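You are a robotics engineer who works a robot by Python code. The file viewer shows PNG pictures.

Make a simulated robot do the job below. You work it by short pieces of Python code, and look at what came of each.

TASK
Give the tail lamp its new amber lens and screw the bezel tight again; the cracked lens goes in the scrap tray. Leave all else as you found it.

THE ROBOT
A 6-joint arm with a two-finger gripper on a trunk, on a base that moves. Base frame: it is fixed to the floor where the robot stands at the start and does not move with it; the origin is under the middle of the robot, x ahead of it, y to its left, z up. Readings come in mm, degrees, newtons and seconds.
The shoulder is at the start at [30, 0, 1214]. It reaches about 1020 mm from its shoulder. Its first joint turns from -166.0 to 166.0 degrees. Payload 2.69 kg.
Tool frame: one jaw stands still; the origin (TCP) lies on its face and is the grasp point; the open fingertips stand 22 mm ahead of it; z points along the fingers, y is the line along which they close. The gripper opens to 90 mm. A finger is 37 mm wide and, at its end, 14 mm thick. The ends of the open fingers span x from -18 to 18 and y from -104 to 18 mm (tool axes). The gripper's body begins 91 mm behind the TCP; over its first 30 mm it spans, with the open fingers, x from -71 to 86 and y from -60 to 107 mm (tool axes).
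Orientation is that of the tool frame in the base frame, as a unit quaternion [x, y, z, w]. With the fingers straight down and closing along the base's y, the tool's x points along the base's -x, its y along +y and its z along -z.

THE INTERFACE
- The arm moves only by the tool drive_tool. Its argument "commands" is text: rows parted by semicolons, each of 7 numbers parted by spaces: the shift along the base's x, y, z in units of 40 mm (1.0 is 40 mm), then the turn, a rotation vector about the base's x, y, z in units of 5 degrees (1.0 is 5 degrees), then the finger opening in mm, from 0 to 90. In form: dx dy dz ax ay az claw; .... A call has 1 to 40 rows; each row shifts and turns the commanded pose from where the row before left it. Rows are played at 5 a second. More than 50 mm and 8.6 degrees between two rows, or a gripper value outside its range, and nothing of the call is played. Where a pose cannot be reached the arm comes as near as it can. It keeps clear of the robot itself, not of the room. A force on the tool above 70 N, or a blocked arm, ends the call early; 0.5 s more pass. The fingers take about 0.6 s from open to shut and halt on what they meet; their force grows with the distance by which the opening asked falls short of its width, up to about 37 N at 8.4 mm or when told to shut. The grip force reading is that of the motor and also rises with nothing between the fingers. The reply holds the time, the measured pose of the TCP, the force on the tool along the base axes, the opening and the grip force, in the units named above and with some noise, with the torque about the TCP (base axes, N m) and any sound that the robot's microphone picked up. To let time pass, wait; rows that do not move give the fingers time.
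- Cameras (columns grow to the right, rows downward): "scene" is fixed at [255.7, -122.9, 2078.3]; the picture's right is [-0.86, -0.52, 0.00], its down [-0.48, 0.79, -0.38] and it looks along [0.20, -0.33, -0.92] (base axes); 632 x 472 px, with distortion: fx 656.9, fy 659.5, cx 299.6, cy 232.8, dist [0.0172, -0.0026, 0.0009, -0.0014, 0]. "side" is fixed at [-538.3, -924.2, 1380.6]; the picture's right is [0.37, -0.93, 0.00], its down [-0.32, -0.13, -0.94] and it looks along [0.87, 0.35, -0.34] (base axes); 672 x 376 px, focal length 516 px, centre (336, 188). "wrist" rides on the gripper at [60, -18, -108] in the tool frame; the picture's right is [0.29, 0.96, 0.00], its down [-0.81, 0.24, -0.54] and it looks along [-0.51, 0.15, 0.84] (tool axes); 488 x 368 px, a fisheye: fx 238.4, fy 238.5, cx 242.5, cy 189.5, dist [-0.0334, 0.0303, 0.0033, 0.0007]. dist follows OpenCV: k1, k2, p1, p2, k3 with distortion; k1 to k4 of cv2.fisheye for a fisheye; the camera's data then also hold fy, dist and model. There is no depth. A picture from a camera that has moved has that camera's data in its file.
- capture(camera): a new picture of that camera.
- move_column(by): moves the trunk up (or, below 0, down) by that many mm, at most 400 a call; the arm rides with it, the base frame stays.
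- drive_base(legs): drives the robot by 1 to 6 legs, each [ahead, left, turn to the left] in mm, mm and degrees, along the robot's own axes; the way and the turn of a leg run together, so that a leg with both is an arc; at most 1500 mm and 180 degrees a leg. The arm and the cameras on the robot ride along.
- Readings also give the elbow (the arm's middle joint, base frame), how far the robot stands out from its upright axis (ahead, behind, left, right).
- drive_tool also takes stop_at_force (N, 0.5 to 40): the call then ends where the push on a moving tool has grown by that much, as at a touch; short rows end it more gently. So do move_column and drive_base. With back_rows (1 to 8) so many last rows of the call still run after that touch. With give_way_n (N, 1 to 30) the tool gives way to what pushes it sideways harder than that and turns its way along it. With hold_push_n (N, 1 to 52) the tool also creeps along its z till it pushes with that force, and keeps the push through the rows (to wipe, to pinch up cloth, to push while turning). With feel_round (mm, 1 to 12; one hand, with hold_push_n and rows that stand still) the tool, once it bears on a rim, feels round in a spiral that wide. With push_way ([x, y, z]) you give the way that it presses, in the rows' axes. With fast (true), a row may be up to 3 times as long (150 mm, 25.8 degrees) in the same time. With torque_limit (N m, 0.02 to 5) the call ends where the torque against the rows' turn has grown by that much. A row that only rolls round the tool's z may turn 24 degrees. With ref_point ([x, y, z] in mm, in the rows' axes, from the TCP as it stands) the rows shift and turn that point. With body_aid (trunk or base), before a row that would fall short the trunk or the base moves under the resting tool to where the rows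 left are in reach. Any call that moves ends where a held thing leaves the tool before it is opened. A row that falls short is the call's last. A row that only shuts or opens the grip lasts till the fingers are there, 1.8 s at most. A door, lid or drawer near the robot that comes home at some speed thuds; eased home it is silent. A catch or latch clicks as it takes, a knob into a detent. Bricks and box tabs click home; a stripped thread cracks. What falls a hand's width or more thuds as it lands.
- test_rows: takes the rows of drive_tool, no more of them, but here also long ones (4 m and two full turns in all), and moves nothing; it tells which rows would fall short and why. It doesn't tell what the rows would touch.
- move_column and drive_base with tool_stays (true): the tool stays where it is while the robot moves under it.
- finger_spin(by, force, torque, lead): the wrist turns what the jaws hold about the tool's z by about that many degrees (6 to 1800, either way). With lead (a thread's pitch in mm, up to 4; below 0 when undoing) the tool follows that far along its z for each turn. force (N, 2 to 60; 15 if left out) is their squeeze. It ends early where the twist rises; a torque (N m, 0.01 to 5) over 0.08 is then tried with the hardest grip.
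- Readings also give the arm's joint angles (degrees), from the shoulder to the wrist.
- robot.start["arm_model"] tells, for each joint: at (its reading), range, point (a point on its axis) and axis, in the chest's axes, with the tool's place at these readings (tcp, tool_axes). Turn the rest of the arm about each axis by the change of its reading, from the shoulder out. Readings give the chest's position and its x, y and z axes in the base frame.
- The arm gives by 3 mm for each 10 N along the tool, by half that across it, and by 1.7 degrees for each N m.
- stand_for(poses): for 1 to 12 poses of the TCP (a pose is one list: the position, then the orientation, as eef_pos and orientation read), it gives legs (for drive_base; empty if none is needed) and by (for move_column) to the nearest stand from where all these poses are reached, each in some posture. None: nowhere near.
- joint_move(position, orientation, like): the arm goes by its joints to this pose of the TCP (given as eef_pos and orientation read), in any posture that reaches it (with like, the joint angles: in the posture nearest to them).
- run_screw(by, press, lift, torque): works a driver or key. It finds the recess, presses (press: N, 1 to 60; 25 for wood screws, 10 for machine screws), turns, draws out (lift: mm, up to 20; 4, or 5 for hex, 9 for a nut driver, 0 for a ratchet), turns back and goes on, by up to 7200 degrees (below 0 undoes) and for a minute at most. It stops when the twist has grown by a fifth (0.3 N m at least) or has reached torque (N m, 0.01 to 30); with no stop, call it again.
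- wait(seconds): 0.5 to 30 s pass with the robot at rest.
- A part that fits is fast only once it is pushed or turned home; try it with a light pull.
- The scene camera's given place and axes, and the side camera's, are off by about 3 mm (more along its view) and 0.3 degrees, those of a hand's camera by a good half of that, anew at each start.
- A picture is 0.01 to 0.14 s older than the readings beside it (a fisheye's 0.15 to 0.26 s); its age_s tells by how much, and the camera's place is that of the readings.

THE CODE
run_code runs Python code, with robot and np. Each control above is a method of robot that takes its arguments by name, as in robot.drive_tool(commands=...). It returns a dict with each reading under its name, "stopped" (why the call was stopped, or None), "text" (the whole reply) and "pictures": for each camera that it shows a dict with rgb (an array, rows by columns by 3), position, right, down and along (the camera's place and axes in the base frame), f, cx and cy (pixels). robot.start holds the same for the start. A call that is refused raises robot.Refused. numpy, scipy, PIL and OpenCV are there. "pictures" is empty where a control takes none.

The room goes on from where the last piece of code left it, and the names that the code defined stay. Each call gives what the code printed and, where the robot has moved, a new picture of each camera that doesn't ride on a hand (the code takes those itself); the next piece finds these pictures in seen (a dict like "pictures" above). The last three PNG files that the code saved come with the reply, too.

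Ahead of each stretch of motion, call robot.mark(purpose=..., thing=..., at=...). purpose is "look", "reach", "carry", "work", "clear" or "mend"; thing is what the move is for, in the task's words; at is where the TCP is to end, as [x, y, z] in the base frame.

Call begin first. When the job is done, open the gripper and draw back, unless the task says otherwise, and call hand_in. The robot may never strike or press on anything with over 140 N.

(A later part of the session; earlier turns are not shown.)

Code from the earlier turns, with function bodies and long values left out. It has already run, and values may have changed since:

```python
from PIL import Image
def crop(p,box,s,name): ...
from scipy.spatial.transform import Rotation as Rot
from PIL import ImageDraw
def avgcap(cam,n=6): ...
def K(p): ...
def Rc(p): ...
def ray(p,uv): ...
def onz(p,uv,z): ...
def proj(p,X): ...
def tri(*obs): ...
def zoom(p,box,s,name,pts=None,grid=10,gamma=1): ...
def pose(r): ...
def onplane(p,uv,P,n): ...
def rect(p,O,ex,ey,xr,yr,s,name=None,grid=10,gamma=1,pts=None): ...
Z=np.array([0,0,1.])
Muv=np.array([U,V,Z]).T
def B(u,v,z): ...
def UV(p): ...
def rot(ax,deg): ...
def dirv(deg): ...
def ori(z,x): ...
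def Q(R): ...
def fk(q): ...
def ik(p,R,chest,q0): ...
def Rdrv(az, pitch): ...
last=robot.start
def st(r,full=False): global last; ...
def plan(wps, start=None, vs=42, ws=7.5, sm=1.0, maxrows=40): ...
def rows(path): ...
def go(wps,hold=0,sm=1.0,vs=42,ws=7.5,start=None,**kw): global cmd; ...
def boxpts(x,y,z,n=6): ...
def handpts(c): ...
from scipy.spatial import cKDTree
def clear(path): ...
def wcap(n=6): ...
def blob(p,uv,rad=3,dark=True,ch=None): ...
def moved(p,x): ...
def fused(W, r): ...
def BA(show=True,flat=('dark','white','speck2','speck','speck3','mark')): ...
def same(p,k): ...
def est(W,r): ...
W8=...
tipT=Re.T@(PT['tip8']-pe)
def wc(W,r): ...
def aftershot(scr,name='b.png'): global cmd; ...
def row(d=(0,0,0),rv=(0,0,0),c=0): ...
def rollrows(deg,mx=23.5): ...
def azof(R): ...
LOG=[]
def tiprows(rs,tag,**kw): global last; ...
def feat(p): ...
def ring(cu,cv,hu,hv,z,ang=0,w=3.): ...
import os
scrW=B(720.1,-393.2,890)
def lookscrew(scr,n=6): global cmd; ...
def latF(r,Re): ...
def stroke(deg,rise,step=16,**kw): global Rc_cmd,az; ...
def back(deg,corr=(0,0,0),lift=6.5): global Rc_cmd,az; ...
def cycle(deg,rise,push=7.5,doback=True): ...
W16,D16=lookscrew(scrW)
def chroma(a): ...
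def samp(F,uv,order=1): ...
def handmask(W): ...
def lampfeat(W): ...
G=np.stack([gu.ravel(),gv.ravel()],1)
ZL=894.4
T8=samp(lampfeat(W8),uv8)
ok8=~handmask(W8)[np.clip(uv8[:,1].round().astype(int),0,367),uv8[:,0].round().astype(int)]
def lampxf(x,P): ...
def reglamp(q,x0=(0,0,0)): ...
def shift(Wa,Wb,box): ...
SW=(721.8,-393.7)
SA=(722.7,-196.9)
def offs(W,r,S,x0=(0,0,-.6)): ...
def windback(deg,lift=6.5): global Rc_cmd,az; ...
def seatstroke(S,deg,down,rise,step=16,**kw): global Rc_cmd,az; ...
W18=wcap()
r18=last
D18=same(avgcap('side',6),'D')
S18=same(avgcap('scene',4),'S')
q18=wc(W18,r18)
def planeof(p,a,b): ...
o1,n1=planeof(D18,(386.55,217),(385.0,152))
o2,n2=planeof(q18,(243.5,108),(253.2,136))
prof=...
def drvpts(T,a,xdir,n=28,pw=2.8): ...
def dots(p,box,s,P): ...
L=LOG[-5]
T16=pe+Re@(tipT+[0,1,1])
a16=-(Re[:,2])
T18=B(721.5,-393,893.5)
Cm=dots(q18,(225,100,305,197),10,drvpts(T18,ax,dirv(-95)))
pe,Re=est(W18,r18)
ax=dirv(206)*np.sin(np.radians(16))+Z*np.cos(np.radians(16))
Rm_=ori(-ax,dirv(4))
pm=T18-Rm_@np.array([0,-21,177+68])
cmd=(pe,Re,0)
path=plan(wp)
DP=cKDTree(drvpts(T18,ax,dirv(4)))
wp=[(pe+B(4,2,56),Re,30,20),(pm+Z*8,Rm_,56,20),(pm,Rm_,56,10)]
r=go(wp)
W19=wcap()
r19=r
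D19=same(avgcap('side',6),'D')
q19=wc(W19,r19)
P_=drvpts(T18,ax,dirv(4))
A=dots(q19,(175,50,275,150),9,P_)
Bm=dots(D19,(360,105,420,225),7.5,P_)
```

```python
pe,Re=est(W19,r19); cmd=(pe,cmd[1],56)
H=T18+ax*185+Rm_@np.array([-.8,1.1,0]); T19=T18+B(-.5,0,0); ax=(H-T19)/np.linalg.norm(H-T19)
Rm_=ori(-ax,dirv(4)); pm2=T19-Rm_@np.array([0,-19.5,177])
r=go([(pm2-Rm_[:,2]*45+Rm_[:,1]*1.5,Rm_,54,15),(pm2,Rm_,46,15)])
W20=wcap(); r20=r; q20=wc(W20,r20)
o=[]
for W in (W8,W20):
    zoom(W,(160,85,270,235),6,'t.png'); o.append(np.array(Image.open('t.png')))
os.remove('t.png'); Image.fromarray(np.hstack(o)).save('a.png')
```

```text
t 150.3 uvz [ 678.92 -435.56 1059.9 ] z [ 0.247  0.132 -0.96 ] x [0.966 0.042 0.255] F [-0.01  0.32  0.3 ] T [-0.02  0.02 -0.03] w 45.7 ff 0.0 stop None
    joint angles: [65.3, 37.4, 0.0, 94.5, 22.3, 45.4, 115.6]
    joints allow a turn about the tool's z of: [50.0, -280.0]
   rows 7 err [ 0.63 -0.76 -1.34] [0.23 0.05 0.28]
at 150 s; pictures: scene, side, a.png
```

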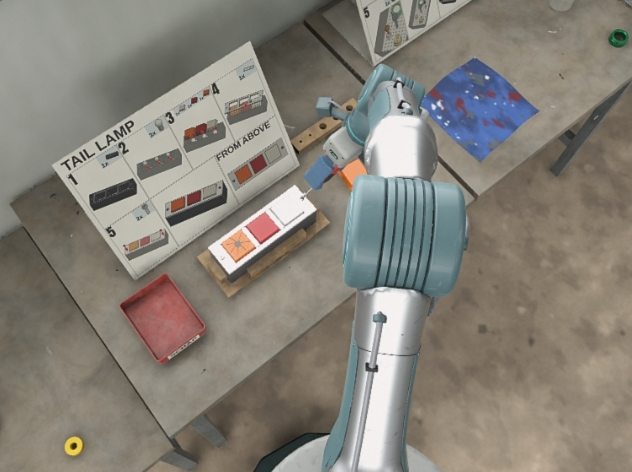

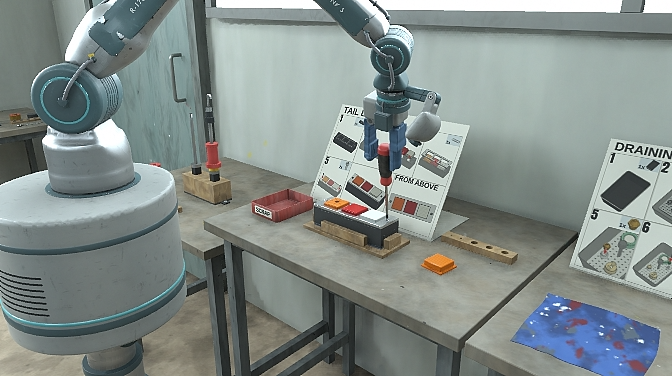

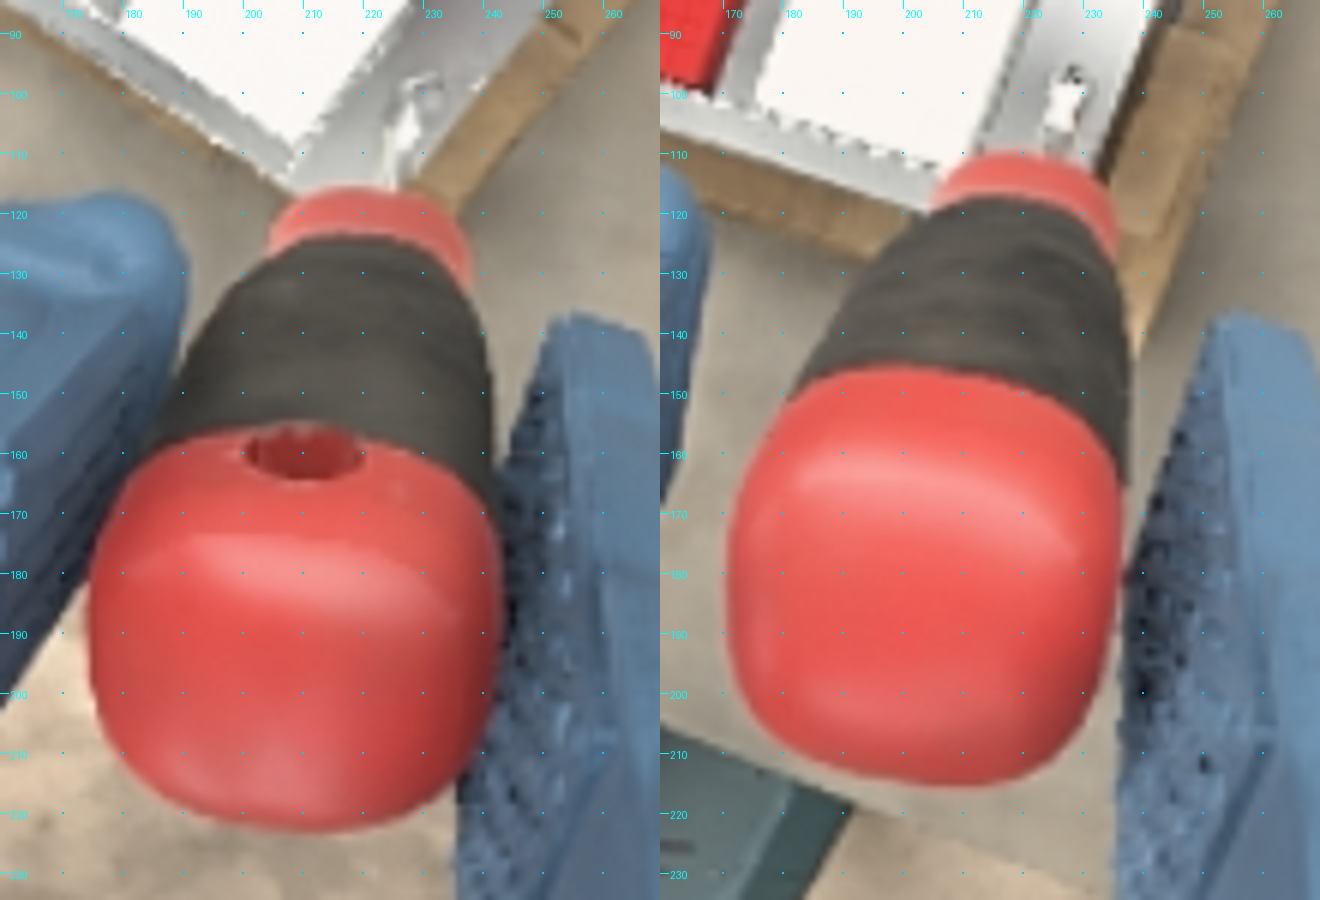

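```python
pm3=cmd[0]+Rm_@np.array([1.6,-4.0,0])
r=go([(pm3,Rm_,40,3)],sm=.5)
r=go([(pm3,Rm_,0)],sm=0,hold=2)
W21=wcap(); r21=r
o=[]
for W in (W8,W21):
    zoom(W,(160,85,270,235),6,'t.png'); o.append(np.array(Image.open('t.png')))
os.remove('t.png'); Image.fromarray(np.hstack(o)).save('a.png')
```

```text
t 151.2 uvz [ 679.93 -429.87 1062.2 ] z [ 0.248  0.131 -0.96 ] x [0.966 0.046 0.256] F [-0.41 -0.04 -1.  ] T [ 0.01  0.03 -0.01] w 39.6 ff 0.1 stop None
    joint angles: [64.9, 37.1, 0.0, 94.8, 22.1, 45.3, 116.1]
    joints allow a turn about the tool's z of: [50.0, -290.0]
   rows 3 err [0.38 0.9  0.1 ] [0.09 0.01 0.49]
t 152.2 uvz [ 679.85 -429.37 1062.5 ] z [ 0.251  0.125 -0.96 ] x [0.965 0.047 0.258] F [ 0.5  -0.78  0.2 ] T [-0.07  0.07 -0.02] w 28.1 ff 37.2 stop None
    mean force: [0.25, -0.3, -0.01]
    joint angles: [64.8, 36.8, 0.0, 95.3, 22.2, 44.6, 116.1]
    joints allow a turn about the tool's z of: [50.0, -290.0]
   rows 3 err [0.3  1.41 0.4 ] [-0.22 -0.17  0.44]
at 152 s; pictures: scene, side, a.png
```

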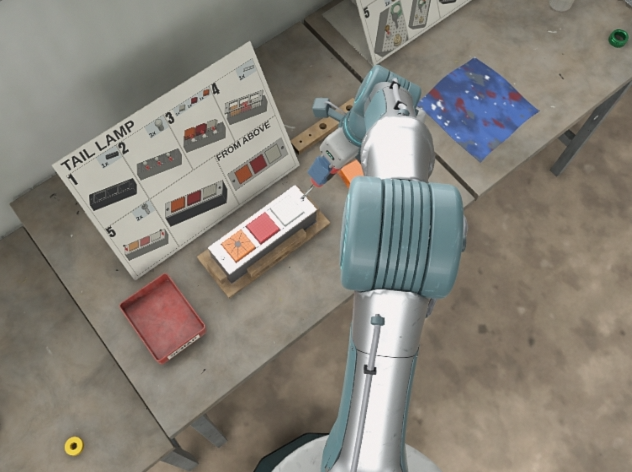

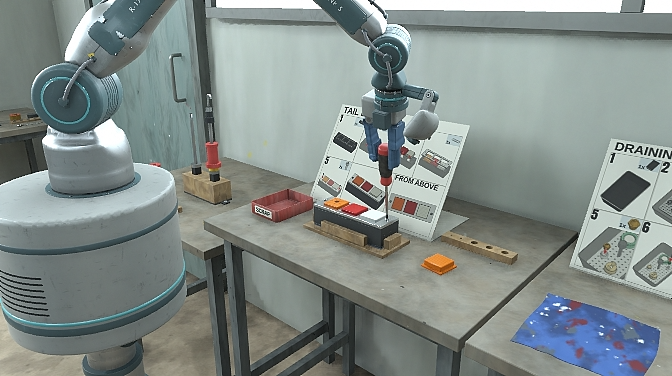

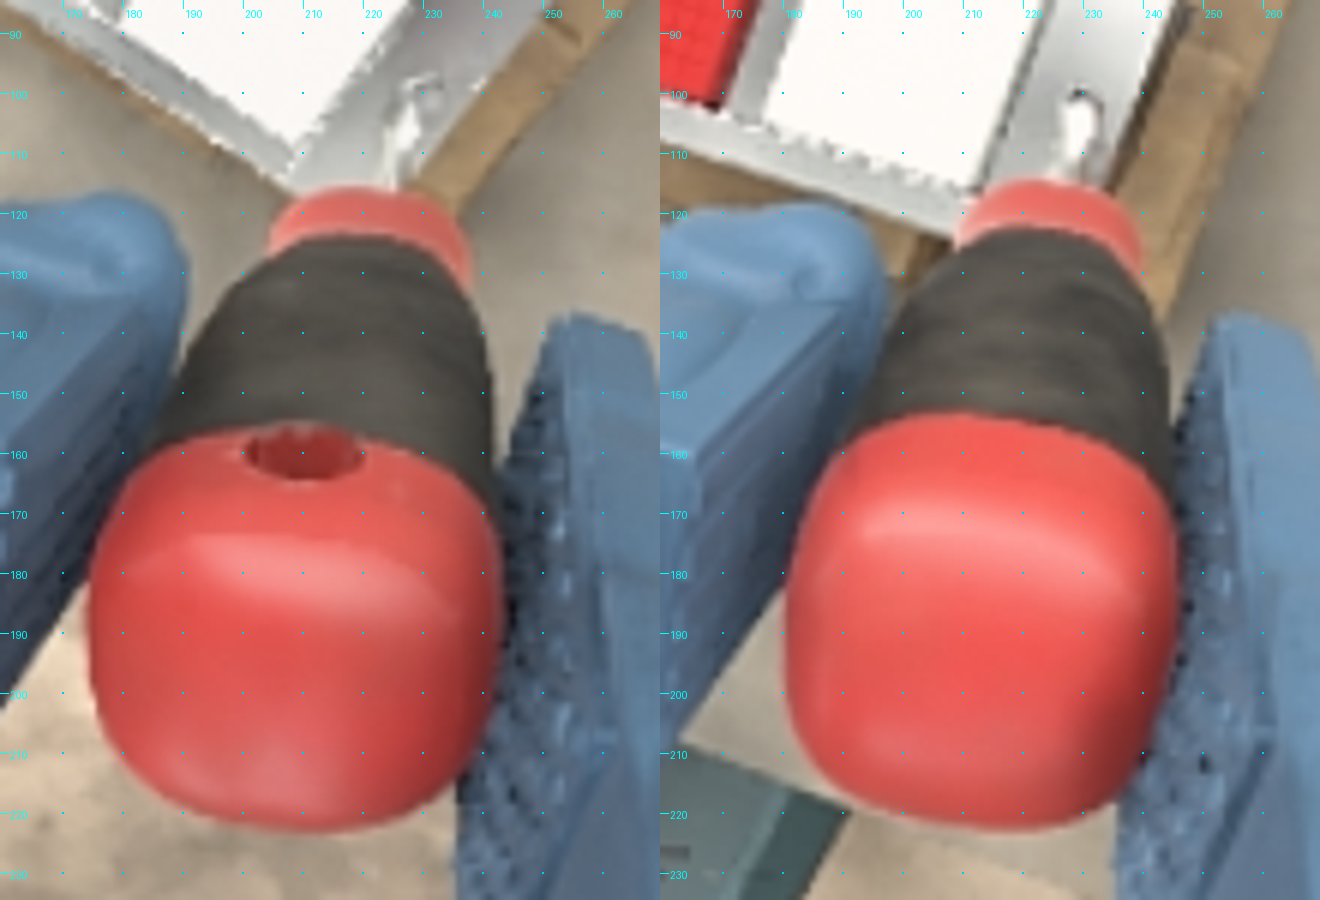

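```python
pe,Re=est(W21,r21); q21=wc(W21,r21)
tipPx=(229.4,103); Wref=W21
Tn=onz(q21,tipPx,893.8); tipT=Re.T@(Tn-pe); print(UV(Tn),tipT)
tipT=tipT+np.array([.5,-.8,0])
Rc_cmd=Re; az=7.5; Rn=Rdrv(az,0); rv=np.degrees(Rot.from_matrix(Rn@Re.T).as_rotvec())
robot.mark(purpose='mend',thing='screwdriver',at=list(Tn-Rn@tipT))
w=np.array([.5,1,1,1,1,1,.5]); w/=w.sum()
r=tiprows([row(-Z*.8*x,rv*x) for x in w]+[row()]*2,'upright'); Rc_cmd=Rn; print(UV(latF(r,Rn)))
W22,D22=lookscrew(scrW); r22=r
print(offs(W22,r22,SW,(0,0,.5)))
```

```text
[ 721.14 -393.35  893.8 ] [ -2.037 -14.794 176.869]
upright t 154.1 tip [ 720.13 -393.03  894.17] lean [-0.37  0.09] F [-0.98 -0.64  2.01] T [-0.12  0.25 -0.03] j7 138.0 w 28.1  []
[-1.4  -0.87  3.01]
(array([-1.346, -0.078]), array([0.25 , 0.039, 0.229, 2.016]), np.float64(894.1550364230782), array([ 0.04, -0.44]))
at 154 s; pictures: scene, side, a.png
```

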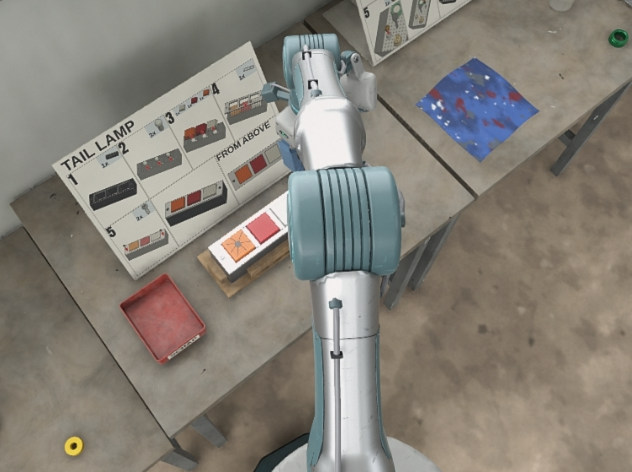

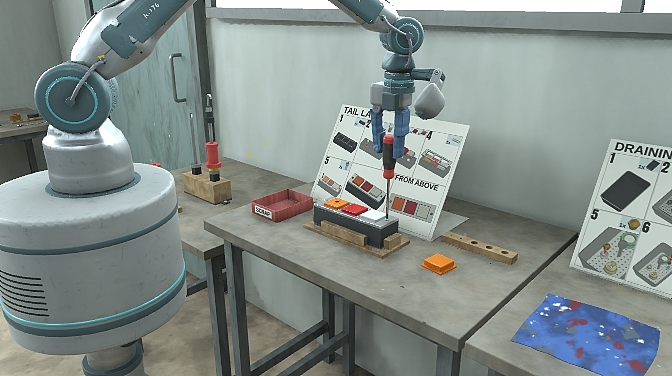

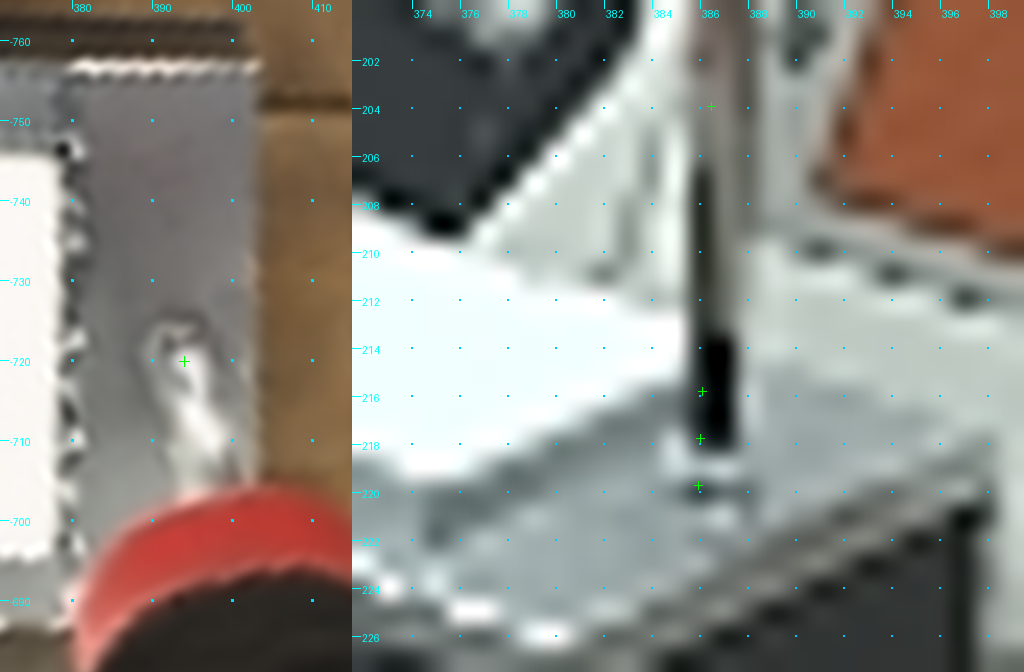

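```python
robot.mark(purpose='work',thing='bezel screw at the white end',at=list(cmd[0]))
rs=[row(B(-1.2,-.7,-1.2))]+[row(rv=Z*4)]*6+[row(rv=Z*6)]*12
r=tiprows(rs,'try',torque_limit=.12); print(r['text'])
az=azof(LOG[-1][2])%360; Rc_cmd=Rdrv(az,0); print(az,UV(latF(r,Rc_cmd)))
W23,D23=lookscrew(scrW); r23=r
```

```text
try t 155.1 tip [ 720.82 -392.34  892.65] lean [0.23 0.06] F [ 0.76 -0.04 -0.4 ] T [-0.02 -0.04  0.  ] j7 136.8 w 28.1 stopped in row 3: the torque grew by the amount asked; the commanded pose is now the measured one []
t: 155.1
eef_pos: [540.5, -630.7, 1069.1]
orientation: [0.995, -0.103, 0.002, 0.0]
contact_force: [0.7, -0.3, -0.4]
ft_torque: [-0.03, -0.03, 0.0]
gripper_width: 28.1
finger_force: 37.0
joint angles: [54.8, 40.9, 0.0, 84.2, 0.3, 54.5, 136.8]
elbow: [346.3, -356.0, 1495.0]
joints allow a turn about the tool's z of: [30.0, -310.0]
trunk travel left (down, up): [-282.0, 258.0]
robot x, y, heading: [148.3, -117.8, -0.2]
stands out: [483.0, 270.0, 270.0, 628.0]
chest position: [148.9, -120.3, 1213.3]
chest axes: [[1.0, -0.0021, -0.0022], [0.0021, 1.0, 0.0027], [0.0022, -0.0027, 1.0]]
stopped in row 3: the torque grew by the amount asked; the commanded pose is now the measured one
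8.159029751441794 [ 0.2  -0.06  0.6 ]
at 155 s; pictures: scene, side, a.png
```

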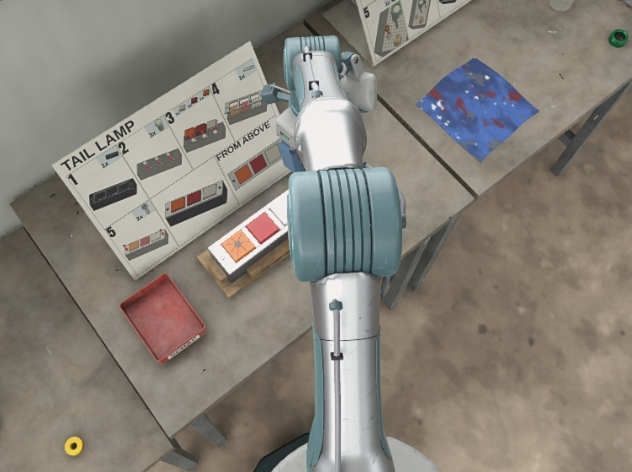

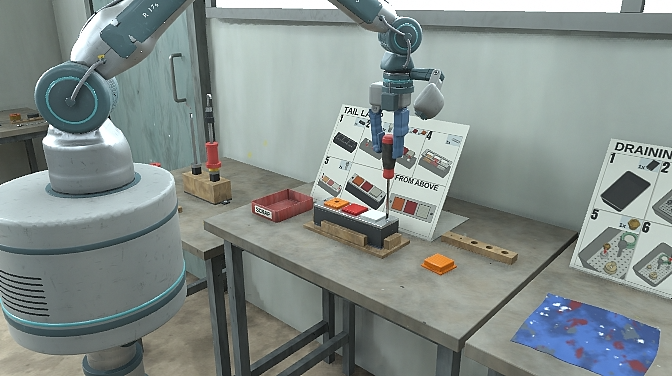

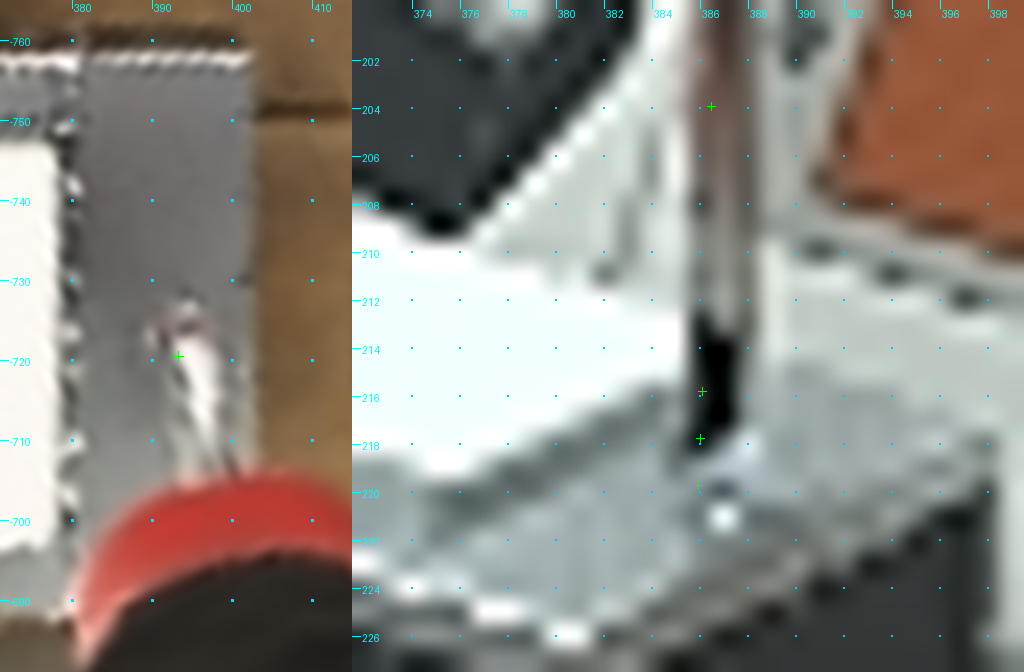

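```python
o=[]
for W in (W21,W22,W23):
    zoom(W,(175,70,255,230),6,'t.png'); o.append(np.array(Image.open('t.png')))
Image.fromarray(np.hstack(o)).save('a.png')
o=[]
for D in (D16,D18,D22,D23):
    zoom(D,(372,206,402,232),12,'t.png',grid=0); o.append(np.array(Image.open('t.png')))
o2=[]
for D in (D16,D18,D22,D23):
    zoom(D,(308,190,338,216),12,'t.png',grid=0); o2.append(np.array(Image.open('t.png')))
os.remove('t.png'); Image.fromarray(np.vstack([np.hstack(o),np.hstack(o2)])).save('b.png')
for W in (W22,W23): print(shift(W21,W,(200,110,244,136)),shift(W21,W,(175,150,250,228)))
print(offs(W23,r23,SW,(0,0,.5)))
```

```text
[ 0.04 -0.44] [-0.19  0.23]
[ 0.46 -0.93] [-0.12 -0.82]
(array([-0.746,  0.211]), array([0.103, 0.196, 1.191, 0.684]), np.float64(892.6431132114606), array([ 0.46, -0.93]))
at 155 s; pictures: a.png, b.png
```

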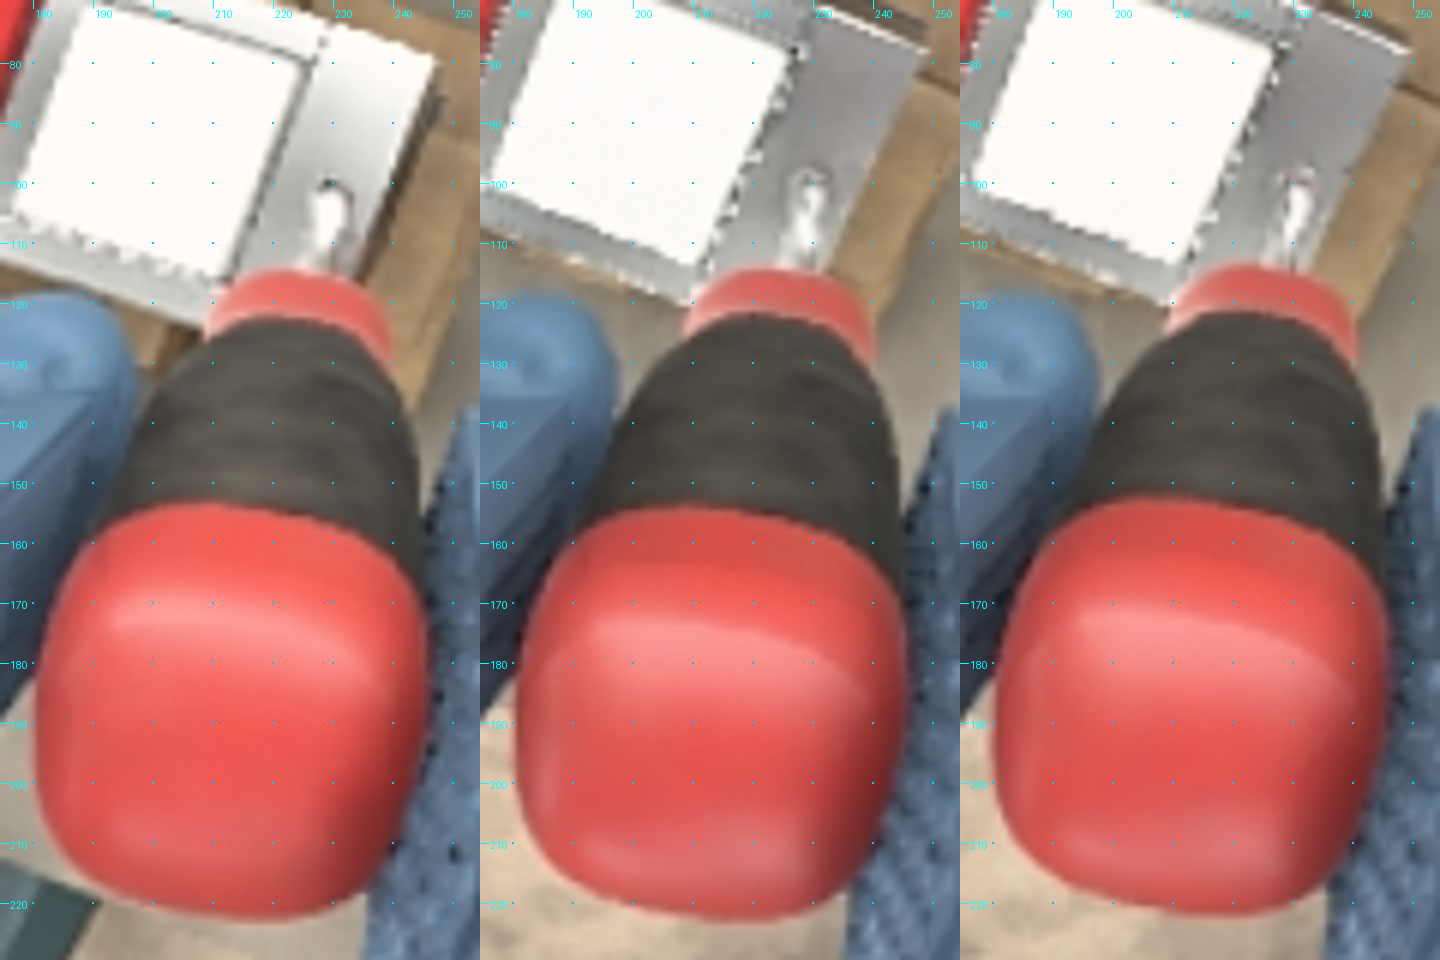

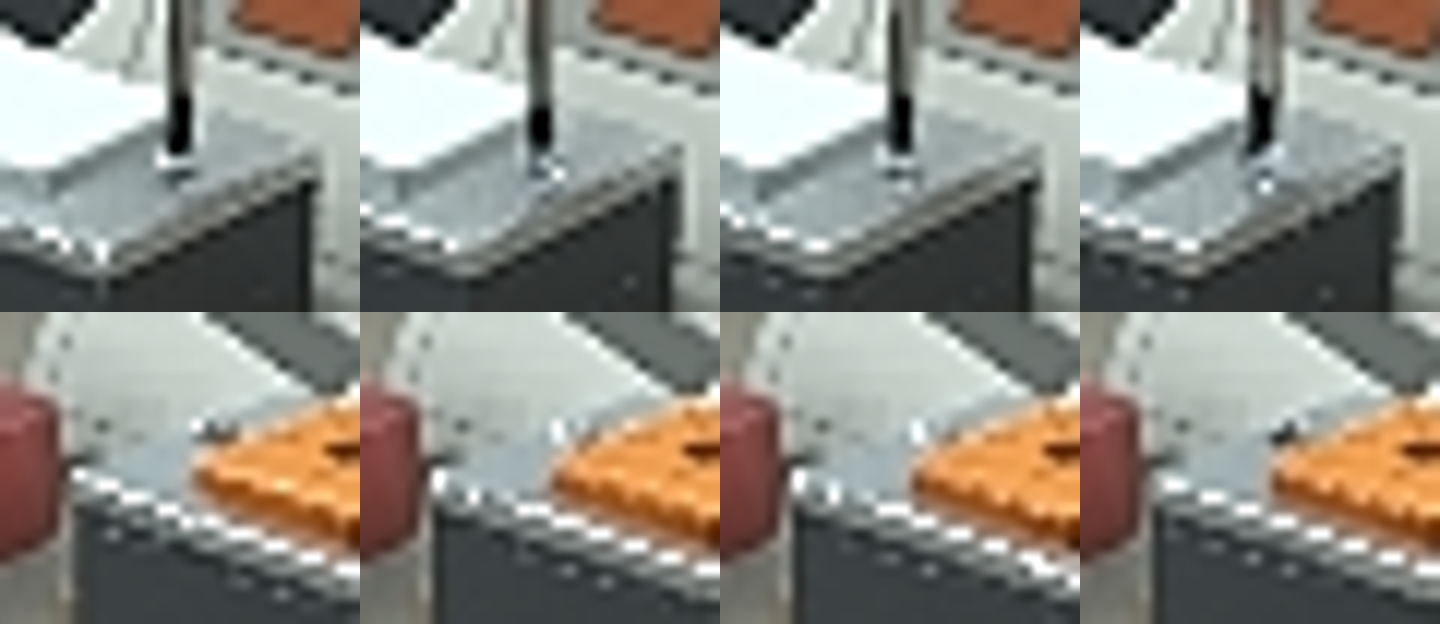

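```python
pe,Re=est(W23,r23); o,x,zt,sc=offs(W23,r23,SW,(0,0,.5)); q=wc(W23,r23)
oref=np.array([-1.05,.07])
tipT=Re.T@(onz(q,np.array(tipPx)+1.3*sc,zt)-pe)+np.array([.5,-.8,0]); print(tipT)
sa=lampxf(x,SA); print(sa); scrA=B(sa[0],sa[1],890)
az=7.5; Rn=Rdrv(az,0); cmd=(pe,Re,0); pa=B(sa[0]-.6,sa[1]+.6,899)-Rn@tipT
robot.mark(purpose='reach',thing='bezel screw at the amber end',at=list(pa))
r=go([(pe+Z*22,Rn,0,12),(pa+Z*14,Rn,0),(pa,Rn,0,10)],hold=1); Rc_cmd=Rn
W24,D24=lookscrew(scrA); r24=r
print(offs(W24,r24,SA,x[:3]))
zoom(W24,(200,75,370,175),8,'b.png')
zoom(W18,(10,45,55,85),16,'t.png',grid=0); A=np.array(Image.open('t.png'))
zoom(D24,(372,206,402,232),24.62,'t.png',grid=0); Bm=np.array(Image.open('t.png')); os.remove('t.png')
Image.fromarray(np.hstack([A[:640],Bm[:640]])).save('c.png')
```

```text
[  0.189 -15.245 176.874]
[ 721.631 -196.705]
t 157.4 uvz [ 721.82 -212.54 1075.6 ] z [ 0.002  0.002 -1.   ] x [0.991 0.136 0.002] F [-1.08  0.03 -1.5 ] T [-0.01 -0.   -0.03] w 28.1 ff 37.0 stop None
    joint angles: [37.6, 30.0, 0.0, 103.3, 0.2, 46.5, 154.5]
    joints allow a turn about the tool's z of: [10.0, -320.0]
   rows 11 err [-1.01 -1.3  -0.27] [ 0.14 -0.08  0.33]
(array([-2.688, -3.864]), array([1.899, 4.489, 1.606, 1.635]), np.float64(898.4589485983101), array([-0.39, -0.98]))
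at 157 s; pictures: scene, side, a.png, b.png, c.png
```

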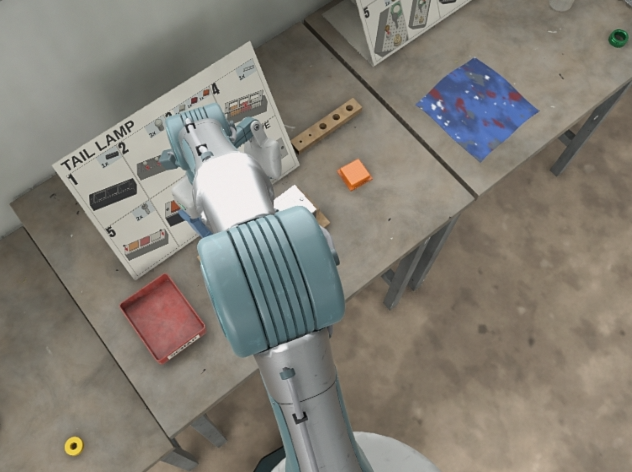

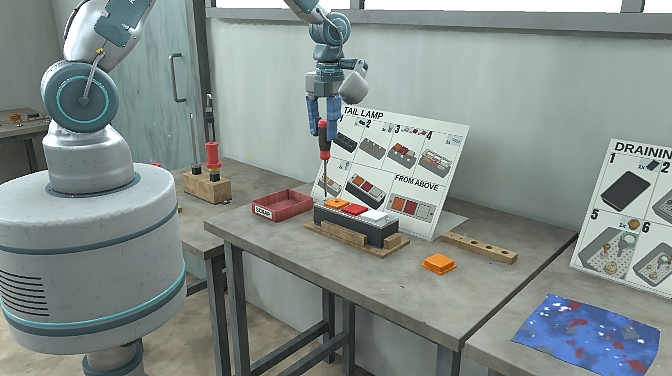

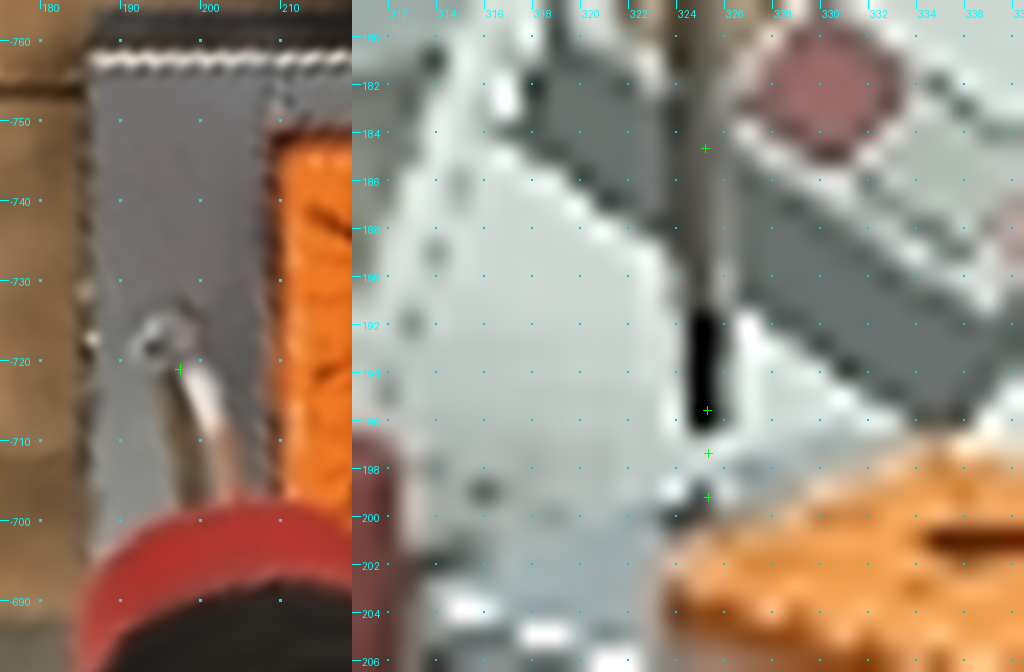

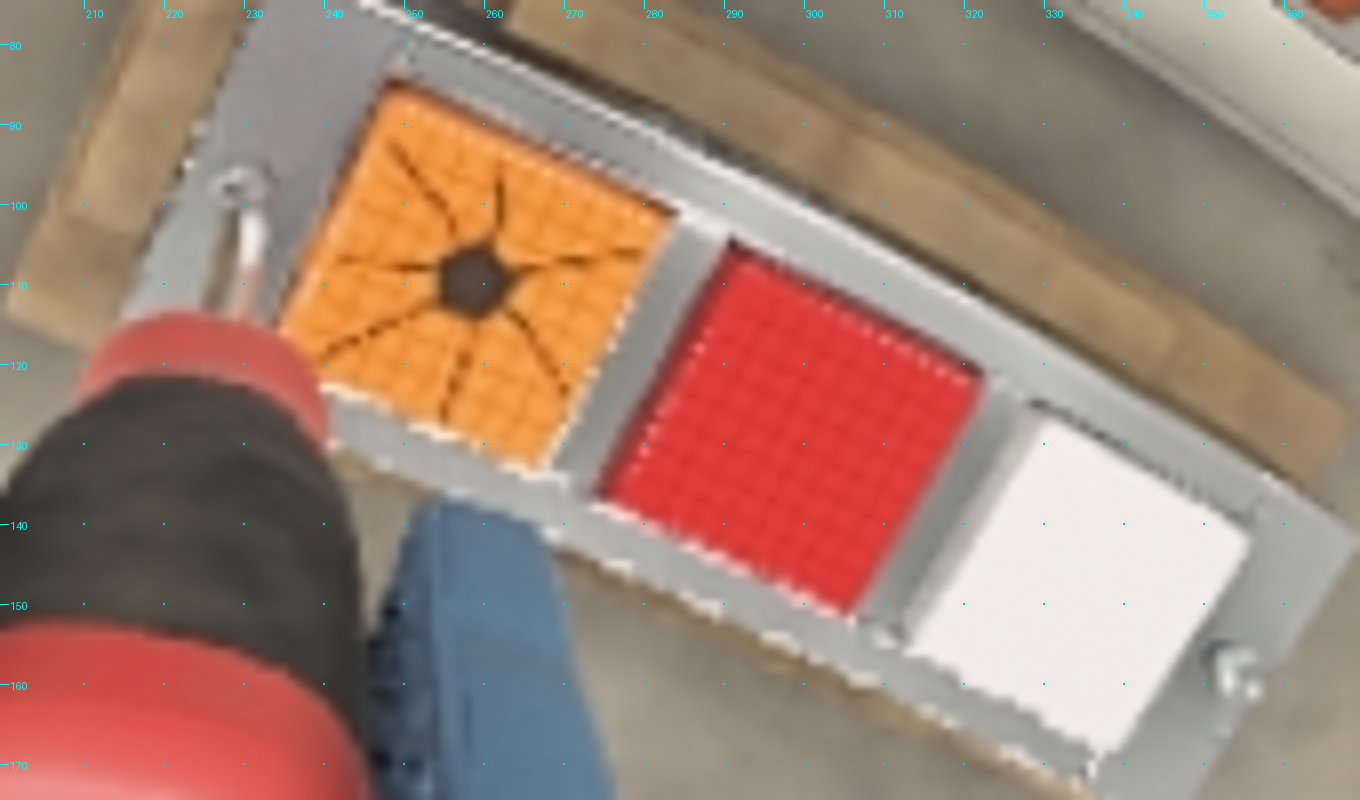

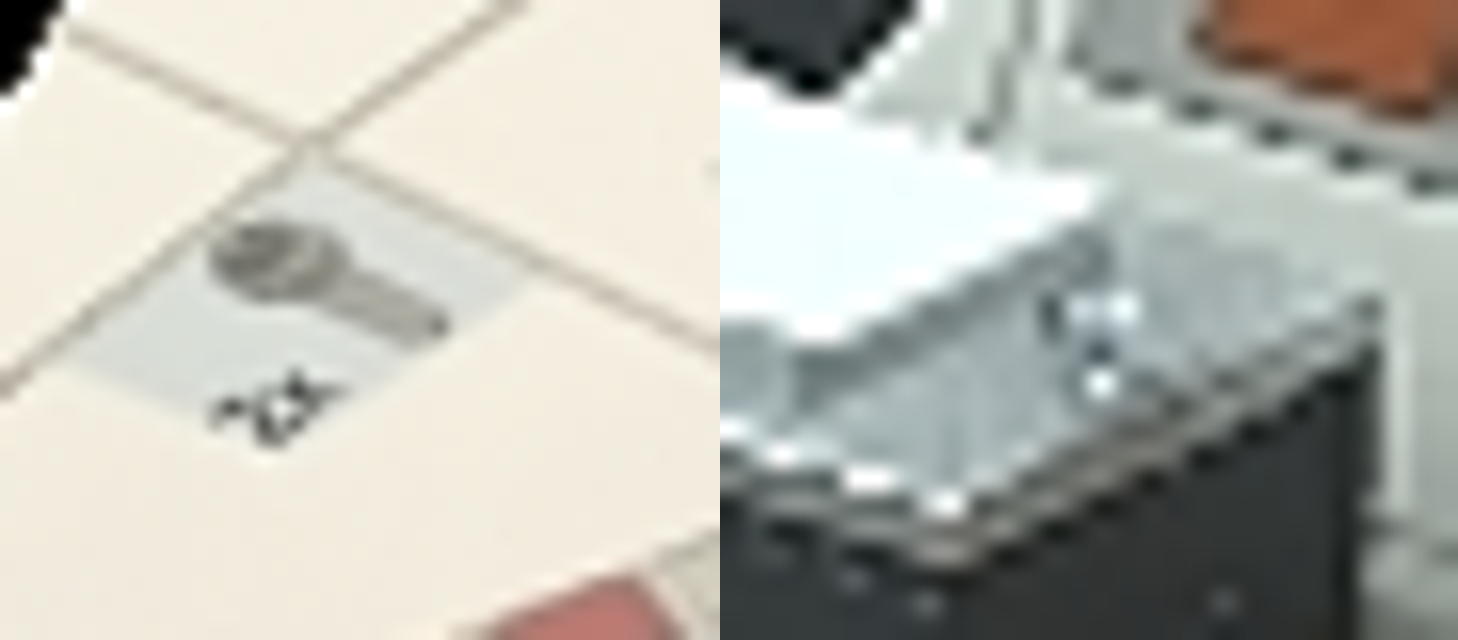

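```python
def settemplate(W,r):
    global T8,ok8,Wref
    uv=proj(wc(W,r),np.c_[G,np.full(len(G),ZL)]@Muv.T); T8=samp(lampfeat(W),uv)
    ok8=(uv[:,1]>2)&~handmask(W)[np.clip(uv[:,1].round().astype(int),0,367),np.clip(uv[:,0].round().astype(int),0,487)]; Wref=W
def offs(W,r,S,x0=(0.01,0.01,0.01)):
    q=wc(W,r); pe,Re=est(W,r); zt=(pe+Re@tipT)[2]; x=reglamp(q,x0)
    sc=shift(Wref,W,(204,110,228,134))
    t=UV(onz(q,np.array(tipPx)+1.3*sc,zt+x[3]))
    return t[:2]-lampxf(x,S),x,zt,sc
settemplate(W24,r24); SA=(722.7,-195.7); oref=np.array([-2.2,-.2])
o,x,zt,sc=offs(W24,r24,SA); c=oref-o; print(c)
robot.mark(purpose='work',thing='bezel screw at the amber end',at=list(cmd[0]-Z*8))
r=tiprows([row(B(c[0],c[1],-2))]+[row(-Z*2)]*3+[row()]*2,'seat'); f=latF(r,Rc_cmd); print(UV(f))
print(offs(wcap(),last,SA))
if 3<f[2]<16 and not r['stopped']:
    r=tiprows([row(-Z*.4,Z*5)]*4+[row(rv=Z*5)]*17,'bite',torque_limit=.15)
    az=azof(LOG[-1][2])%360; Rc_cmd=Rdrv(az,0); print(az,UV(latF(r,Rc_cmd)))
W25,D25=lookscrew(scrA); r25=r
```

```text
[1.74 1.64]
seat t 158.7 tip [ 721.65 -195.23  891.82] lean [0.09 0.15] F [-0.01 -0.21 -0.44] T [-0.03 -0.01  0.  ] j7 154.7 w 28.1  []
[ 0.03 -0.11  0.56]
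(array([-1.53 ,  0.415]), array([-0.989, -0.305,  0.142,  2.443]), np.float64(891.8139911757362), array([-0.21,  0.  ]))
at 159 s; pictures: scene, side, a.png
```

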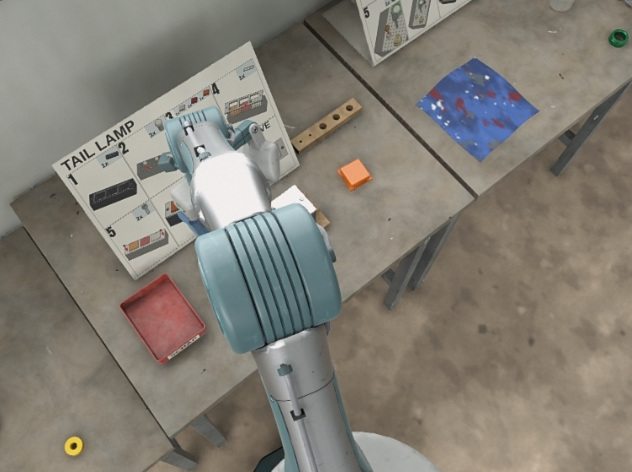

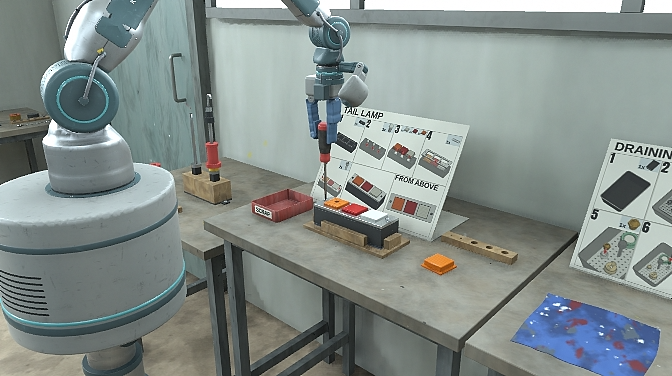

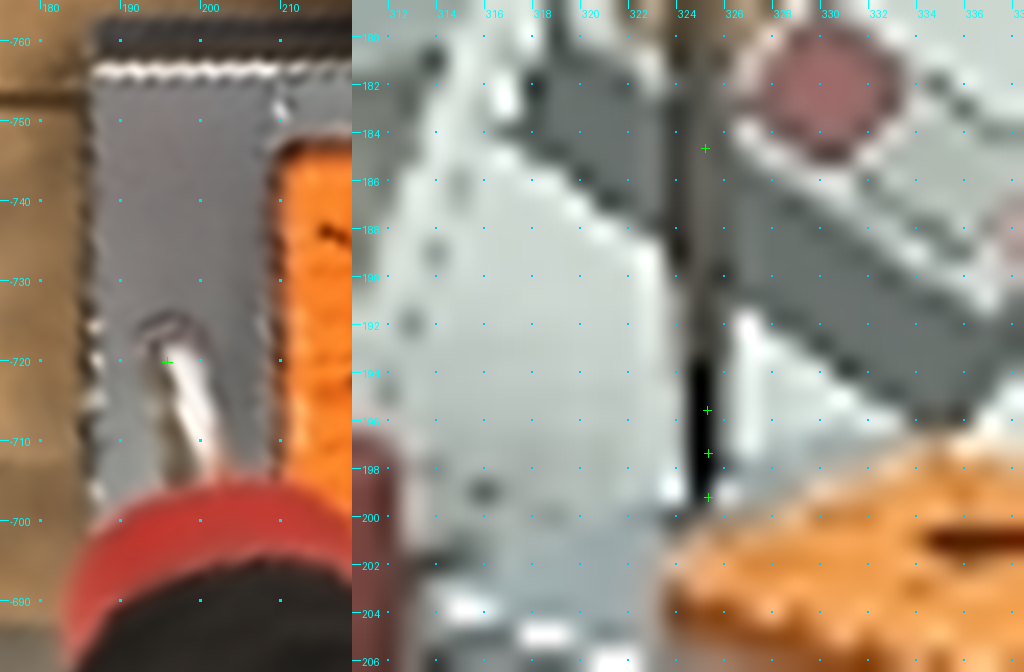

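```python
r=tiprows([row(B(-.15,-.1,-1.4))]*3+[row()]*2,'seat'); f=latF(r,Rc_cmd); print(UV(f))
if 3<f[2]<18 and not r['stopped']:
    r=tiprows([row(rv=Z*4)]*26,'bite',torque_limit=.15)
    az=azof(LOG[-1][2])%360; Rc_cmd=Rdrv(az,0); print(az,UV(latF(r,Rc_cmd)))
W25,D25=lookscrew(scrA); r25=r
```

```text
seat t 159.8 tip [ 721.15 -195.54  889.97] lean [0.06 0.1 ] F [-0.14 -0.44  5.53] T [0.05 0.04 0.  ] j7 154.7 w 28.1  []
[-0.19 -0.19  6.53]
bite t 165.8 tip [ 721.44 -194.73  890.04] lean [0.05 0.24] F [-0.14  0.38  4.  ] T [ 0.03  0.11 -0.01] j7 53.0 w 28.1  []
111.60734161331408 [-0.29  0.3   5.  ]
at 166 s; pictures: scene, side, a.png
```

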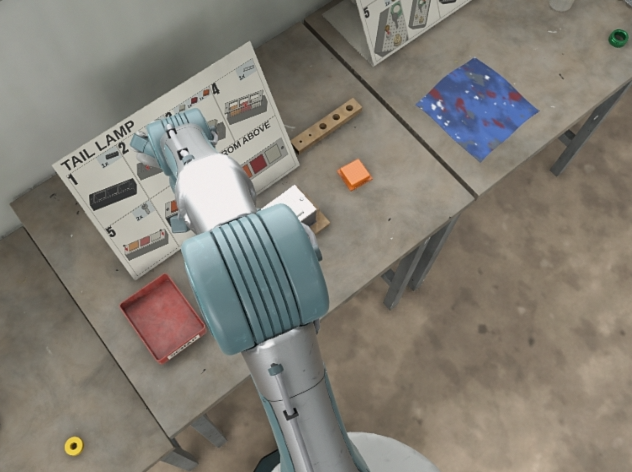

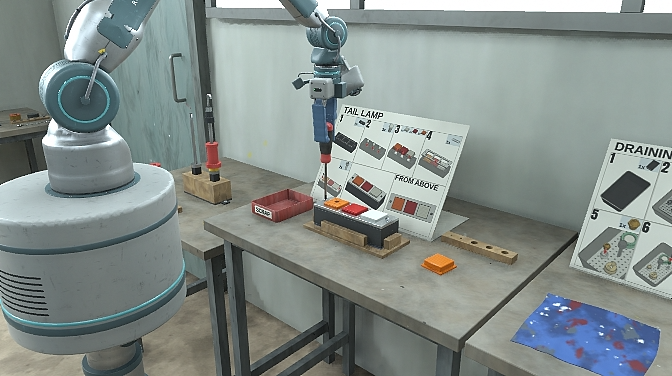

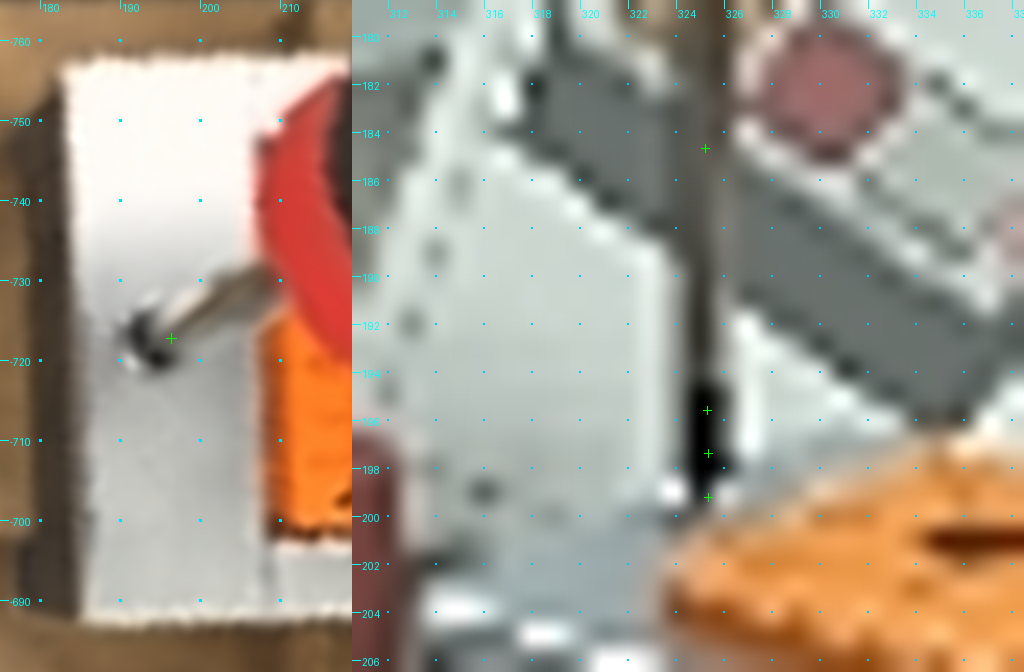

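```python
r=tiprows([row(B(-.1,.1,-1.1),Z*3)]*2+[row(rv=Z*6)]*28,'bite',torque_limit=.15)
az=azof(LOG[-1][2])%360; Rc_cmd=Rdrv(az,0); print(az,UV(latF(r,Rc_cmd)))
W26,D26=lookscrew(scrA); r26=r
```

```text
bite t 172.2 tip [ 721.32 -195.28  890.08] lean [-0.32  0.06] F [-1.48  0.85 10.7 ] T [0.07 0.26 0.  ] j7 -122.2 w 28.1  []
285.60130723995394 [-2.35  0.15 11.7 ]
at 172 s; pictures: scene, side, a.png
```

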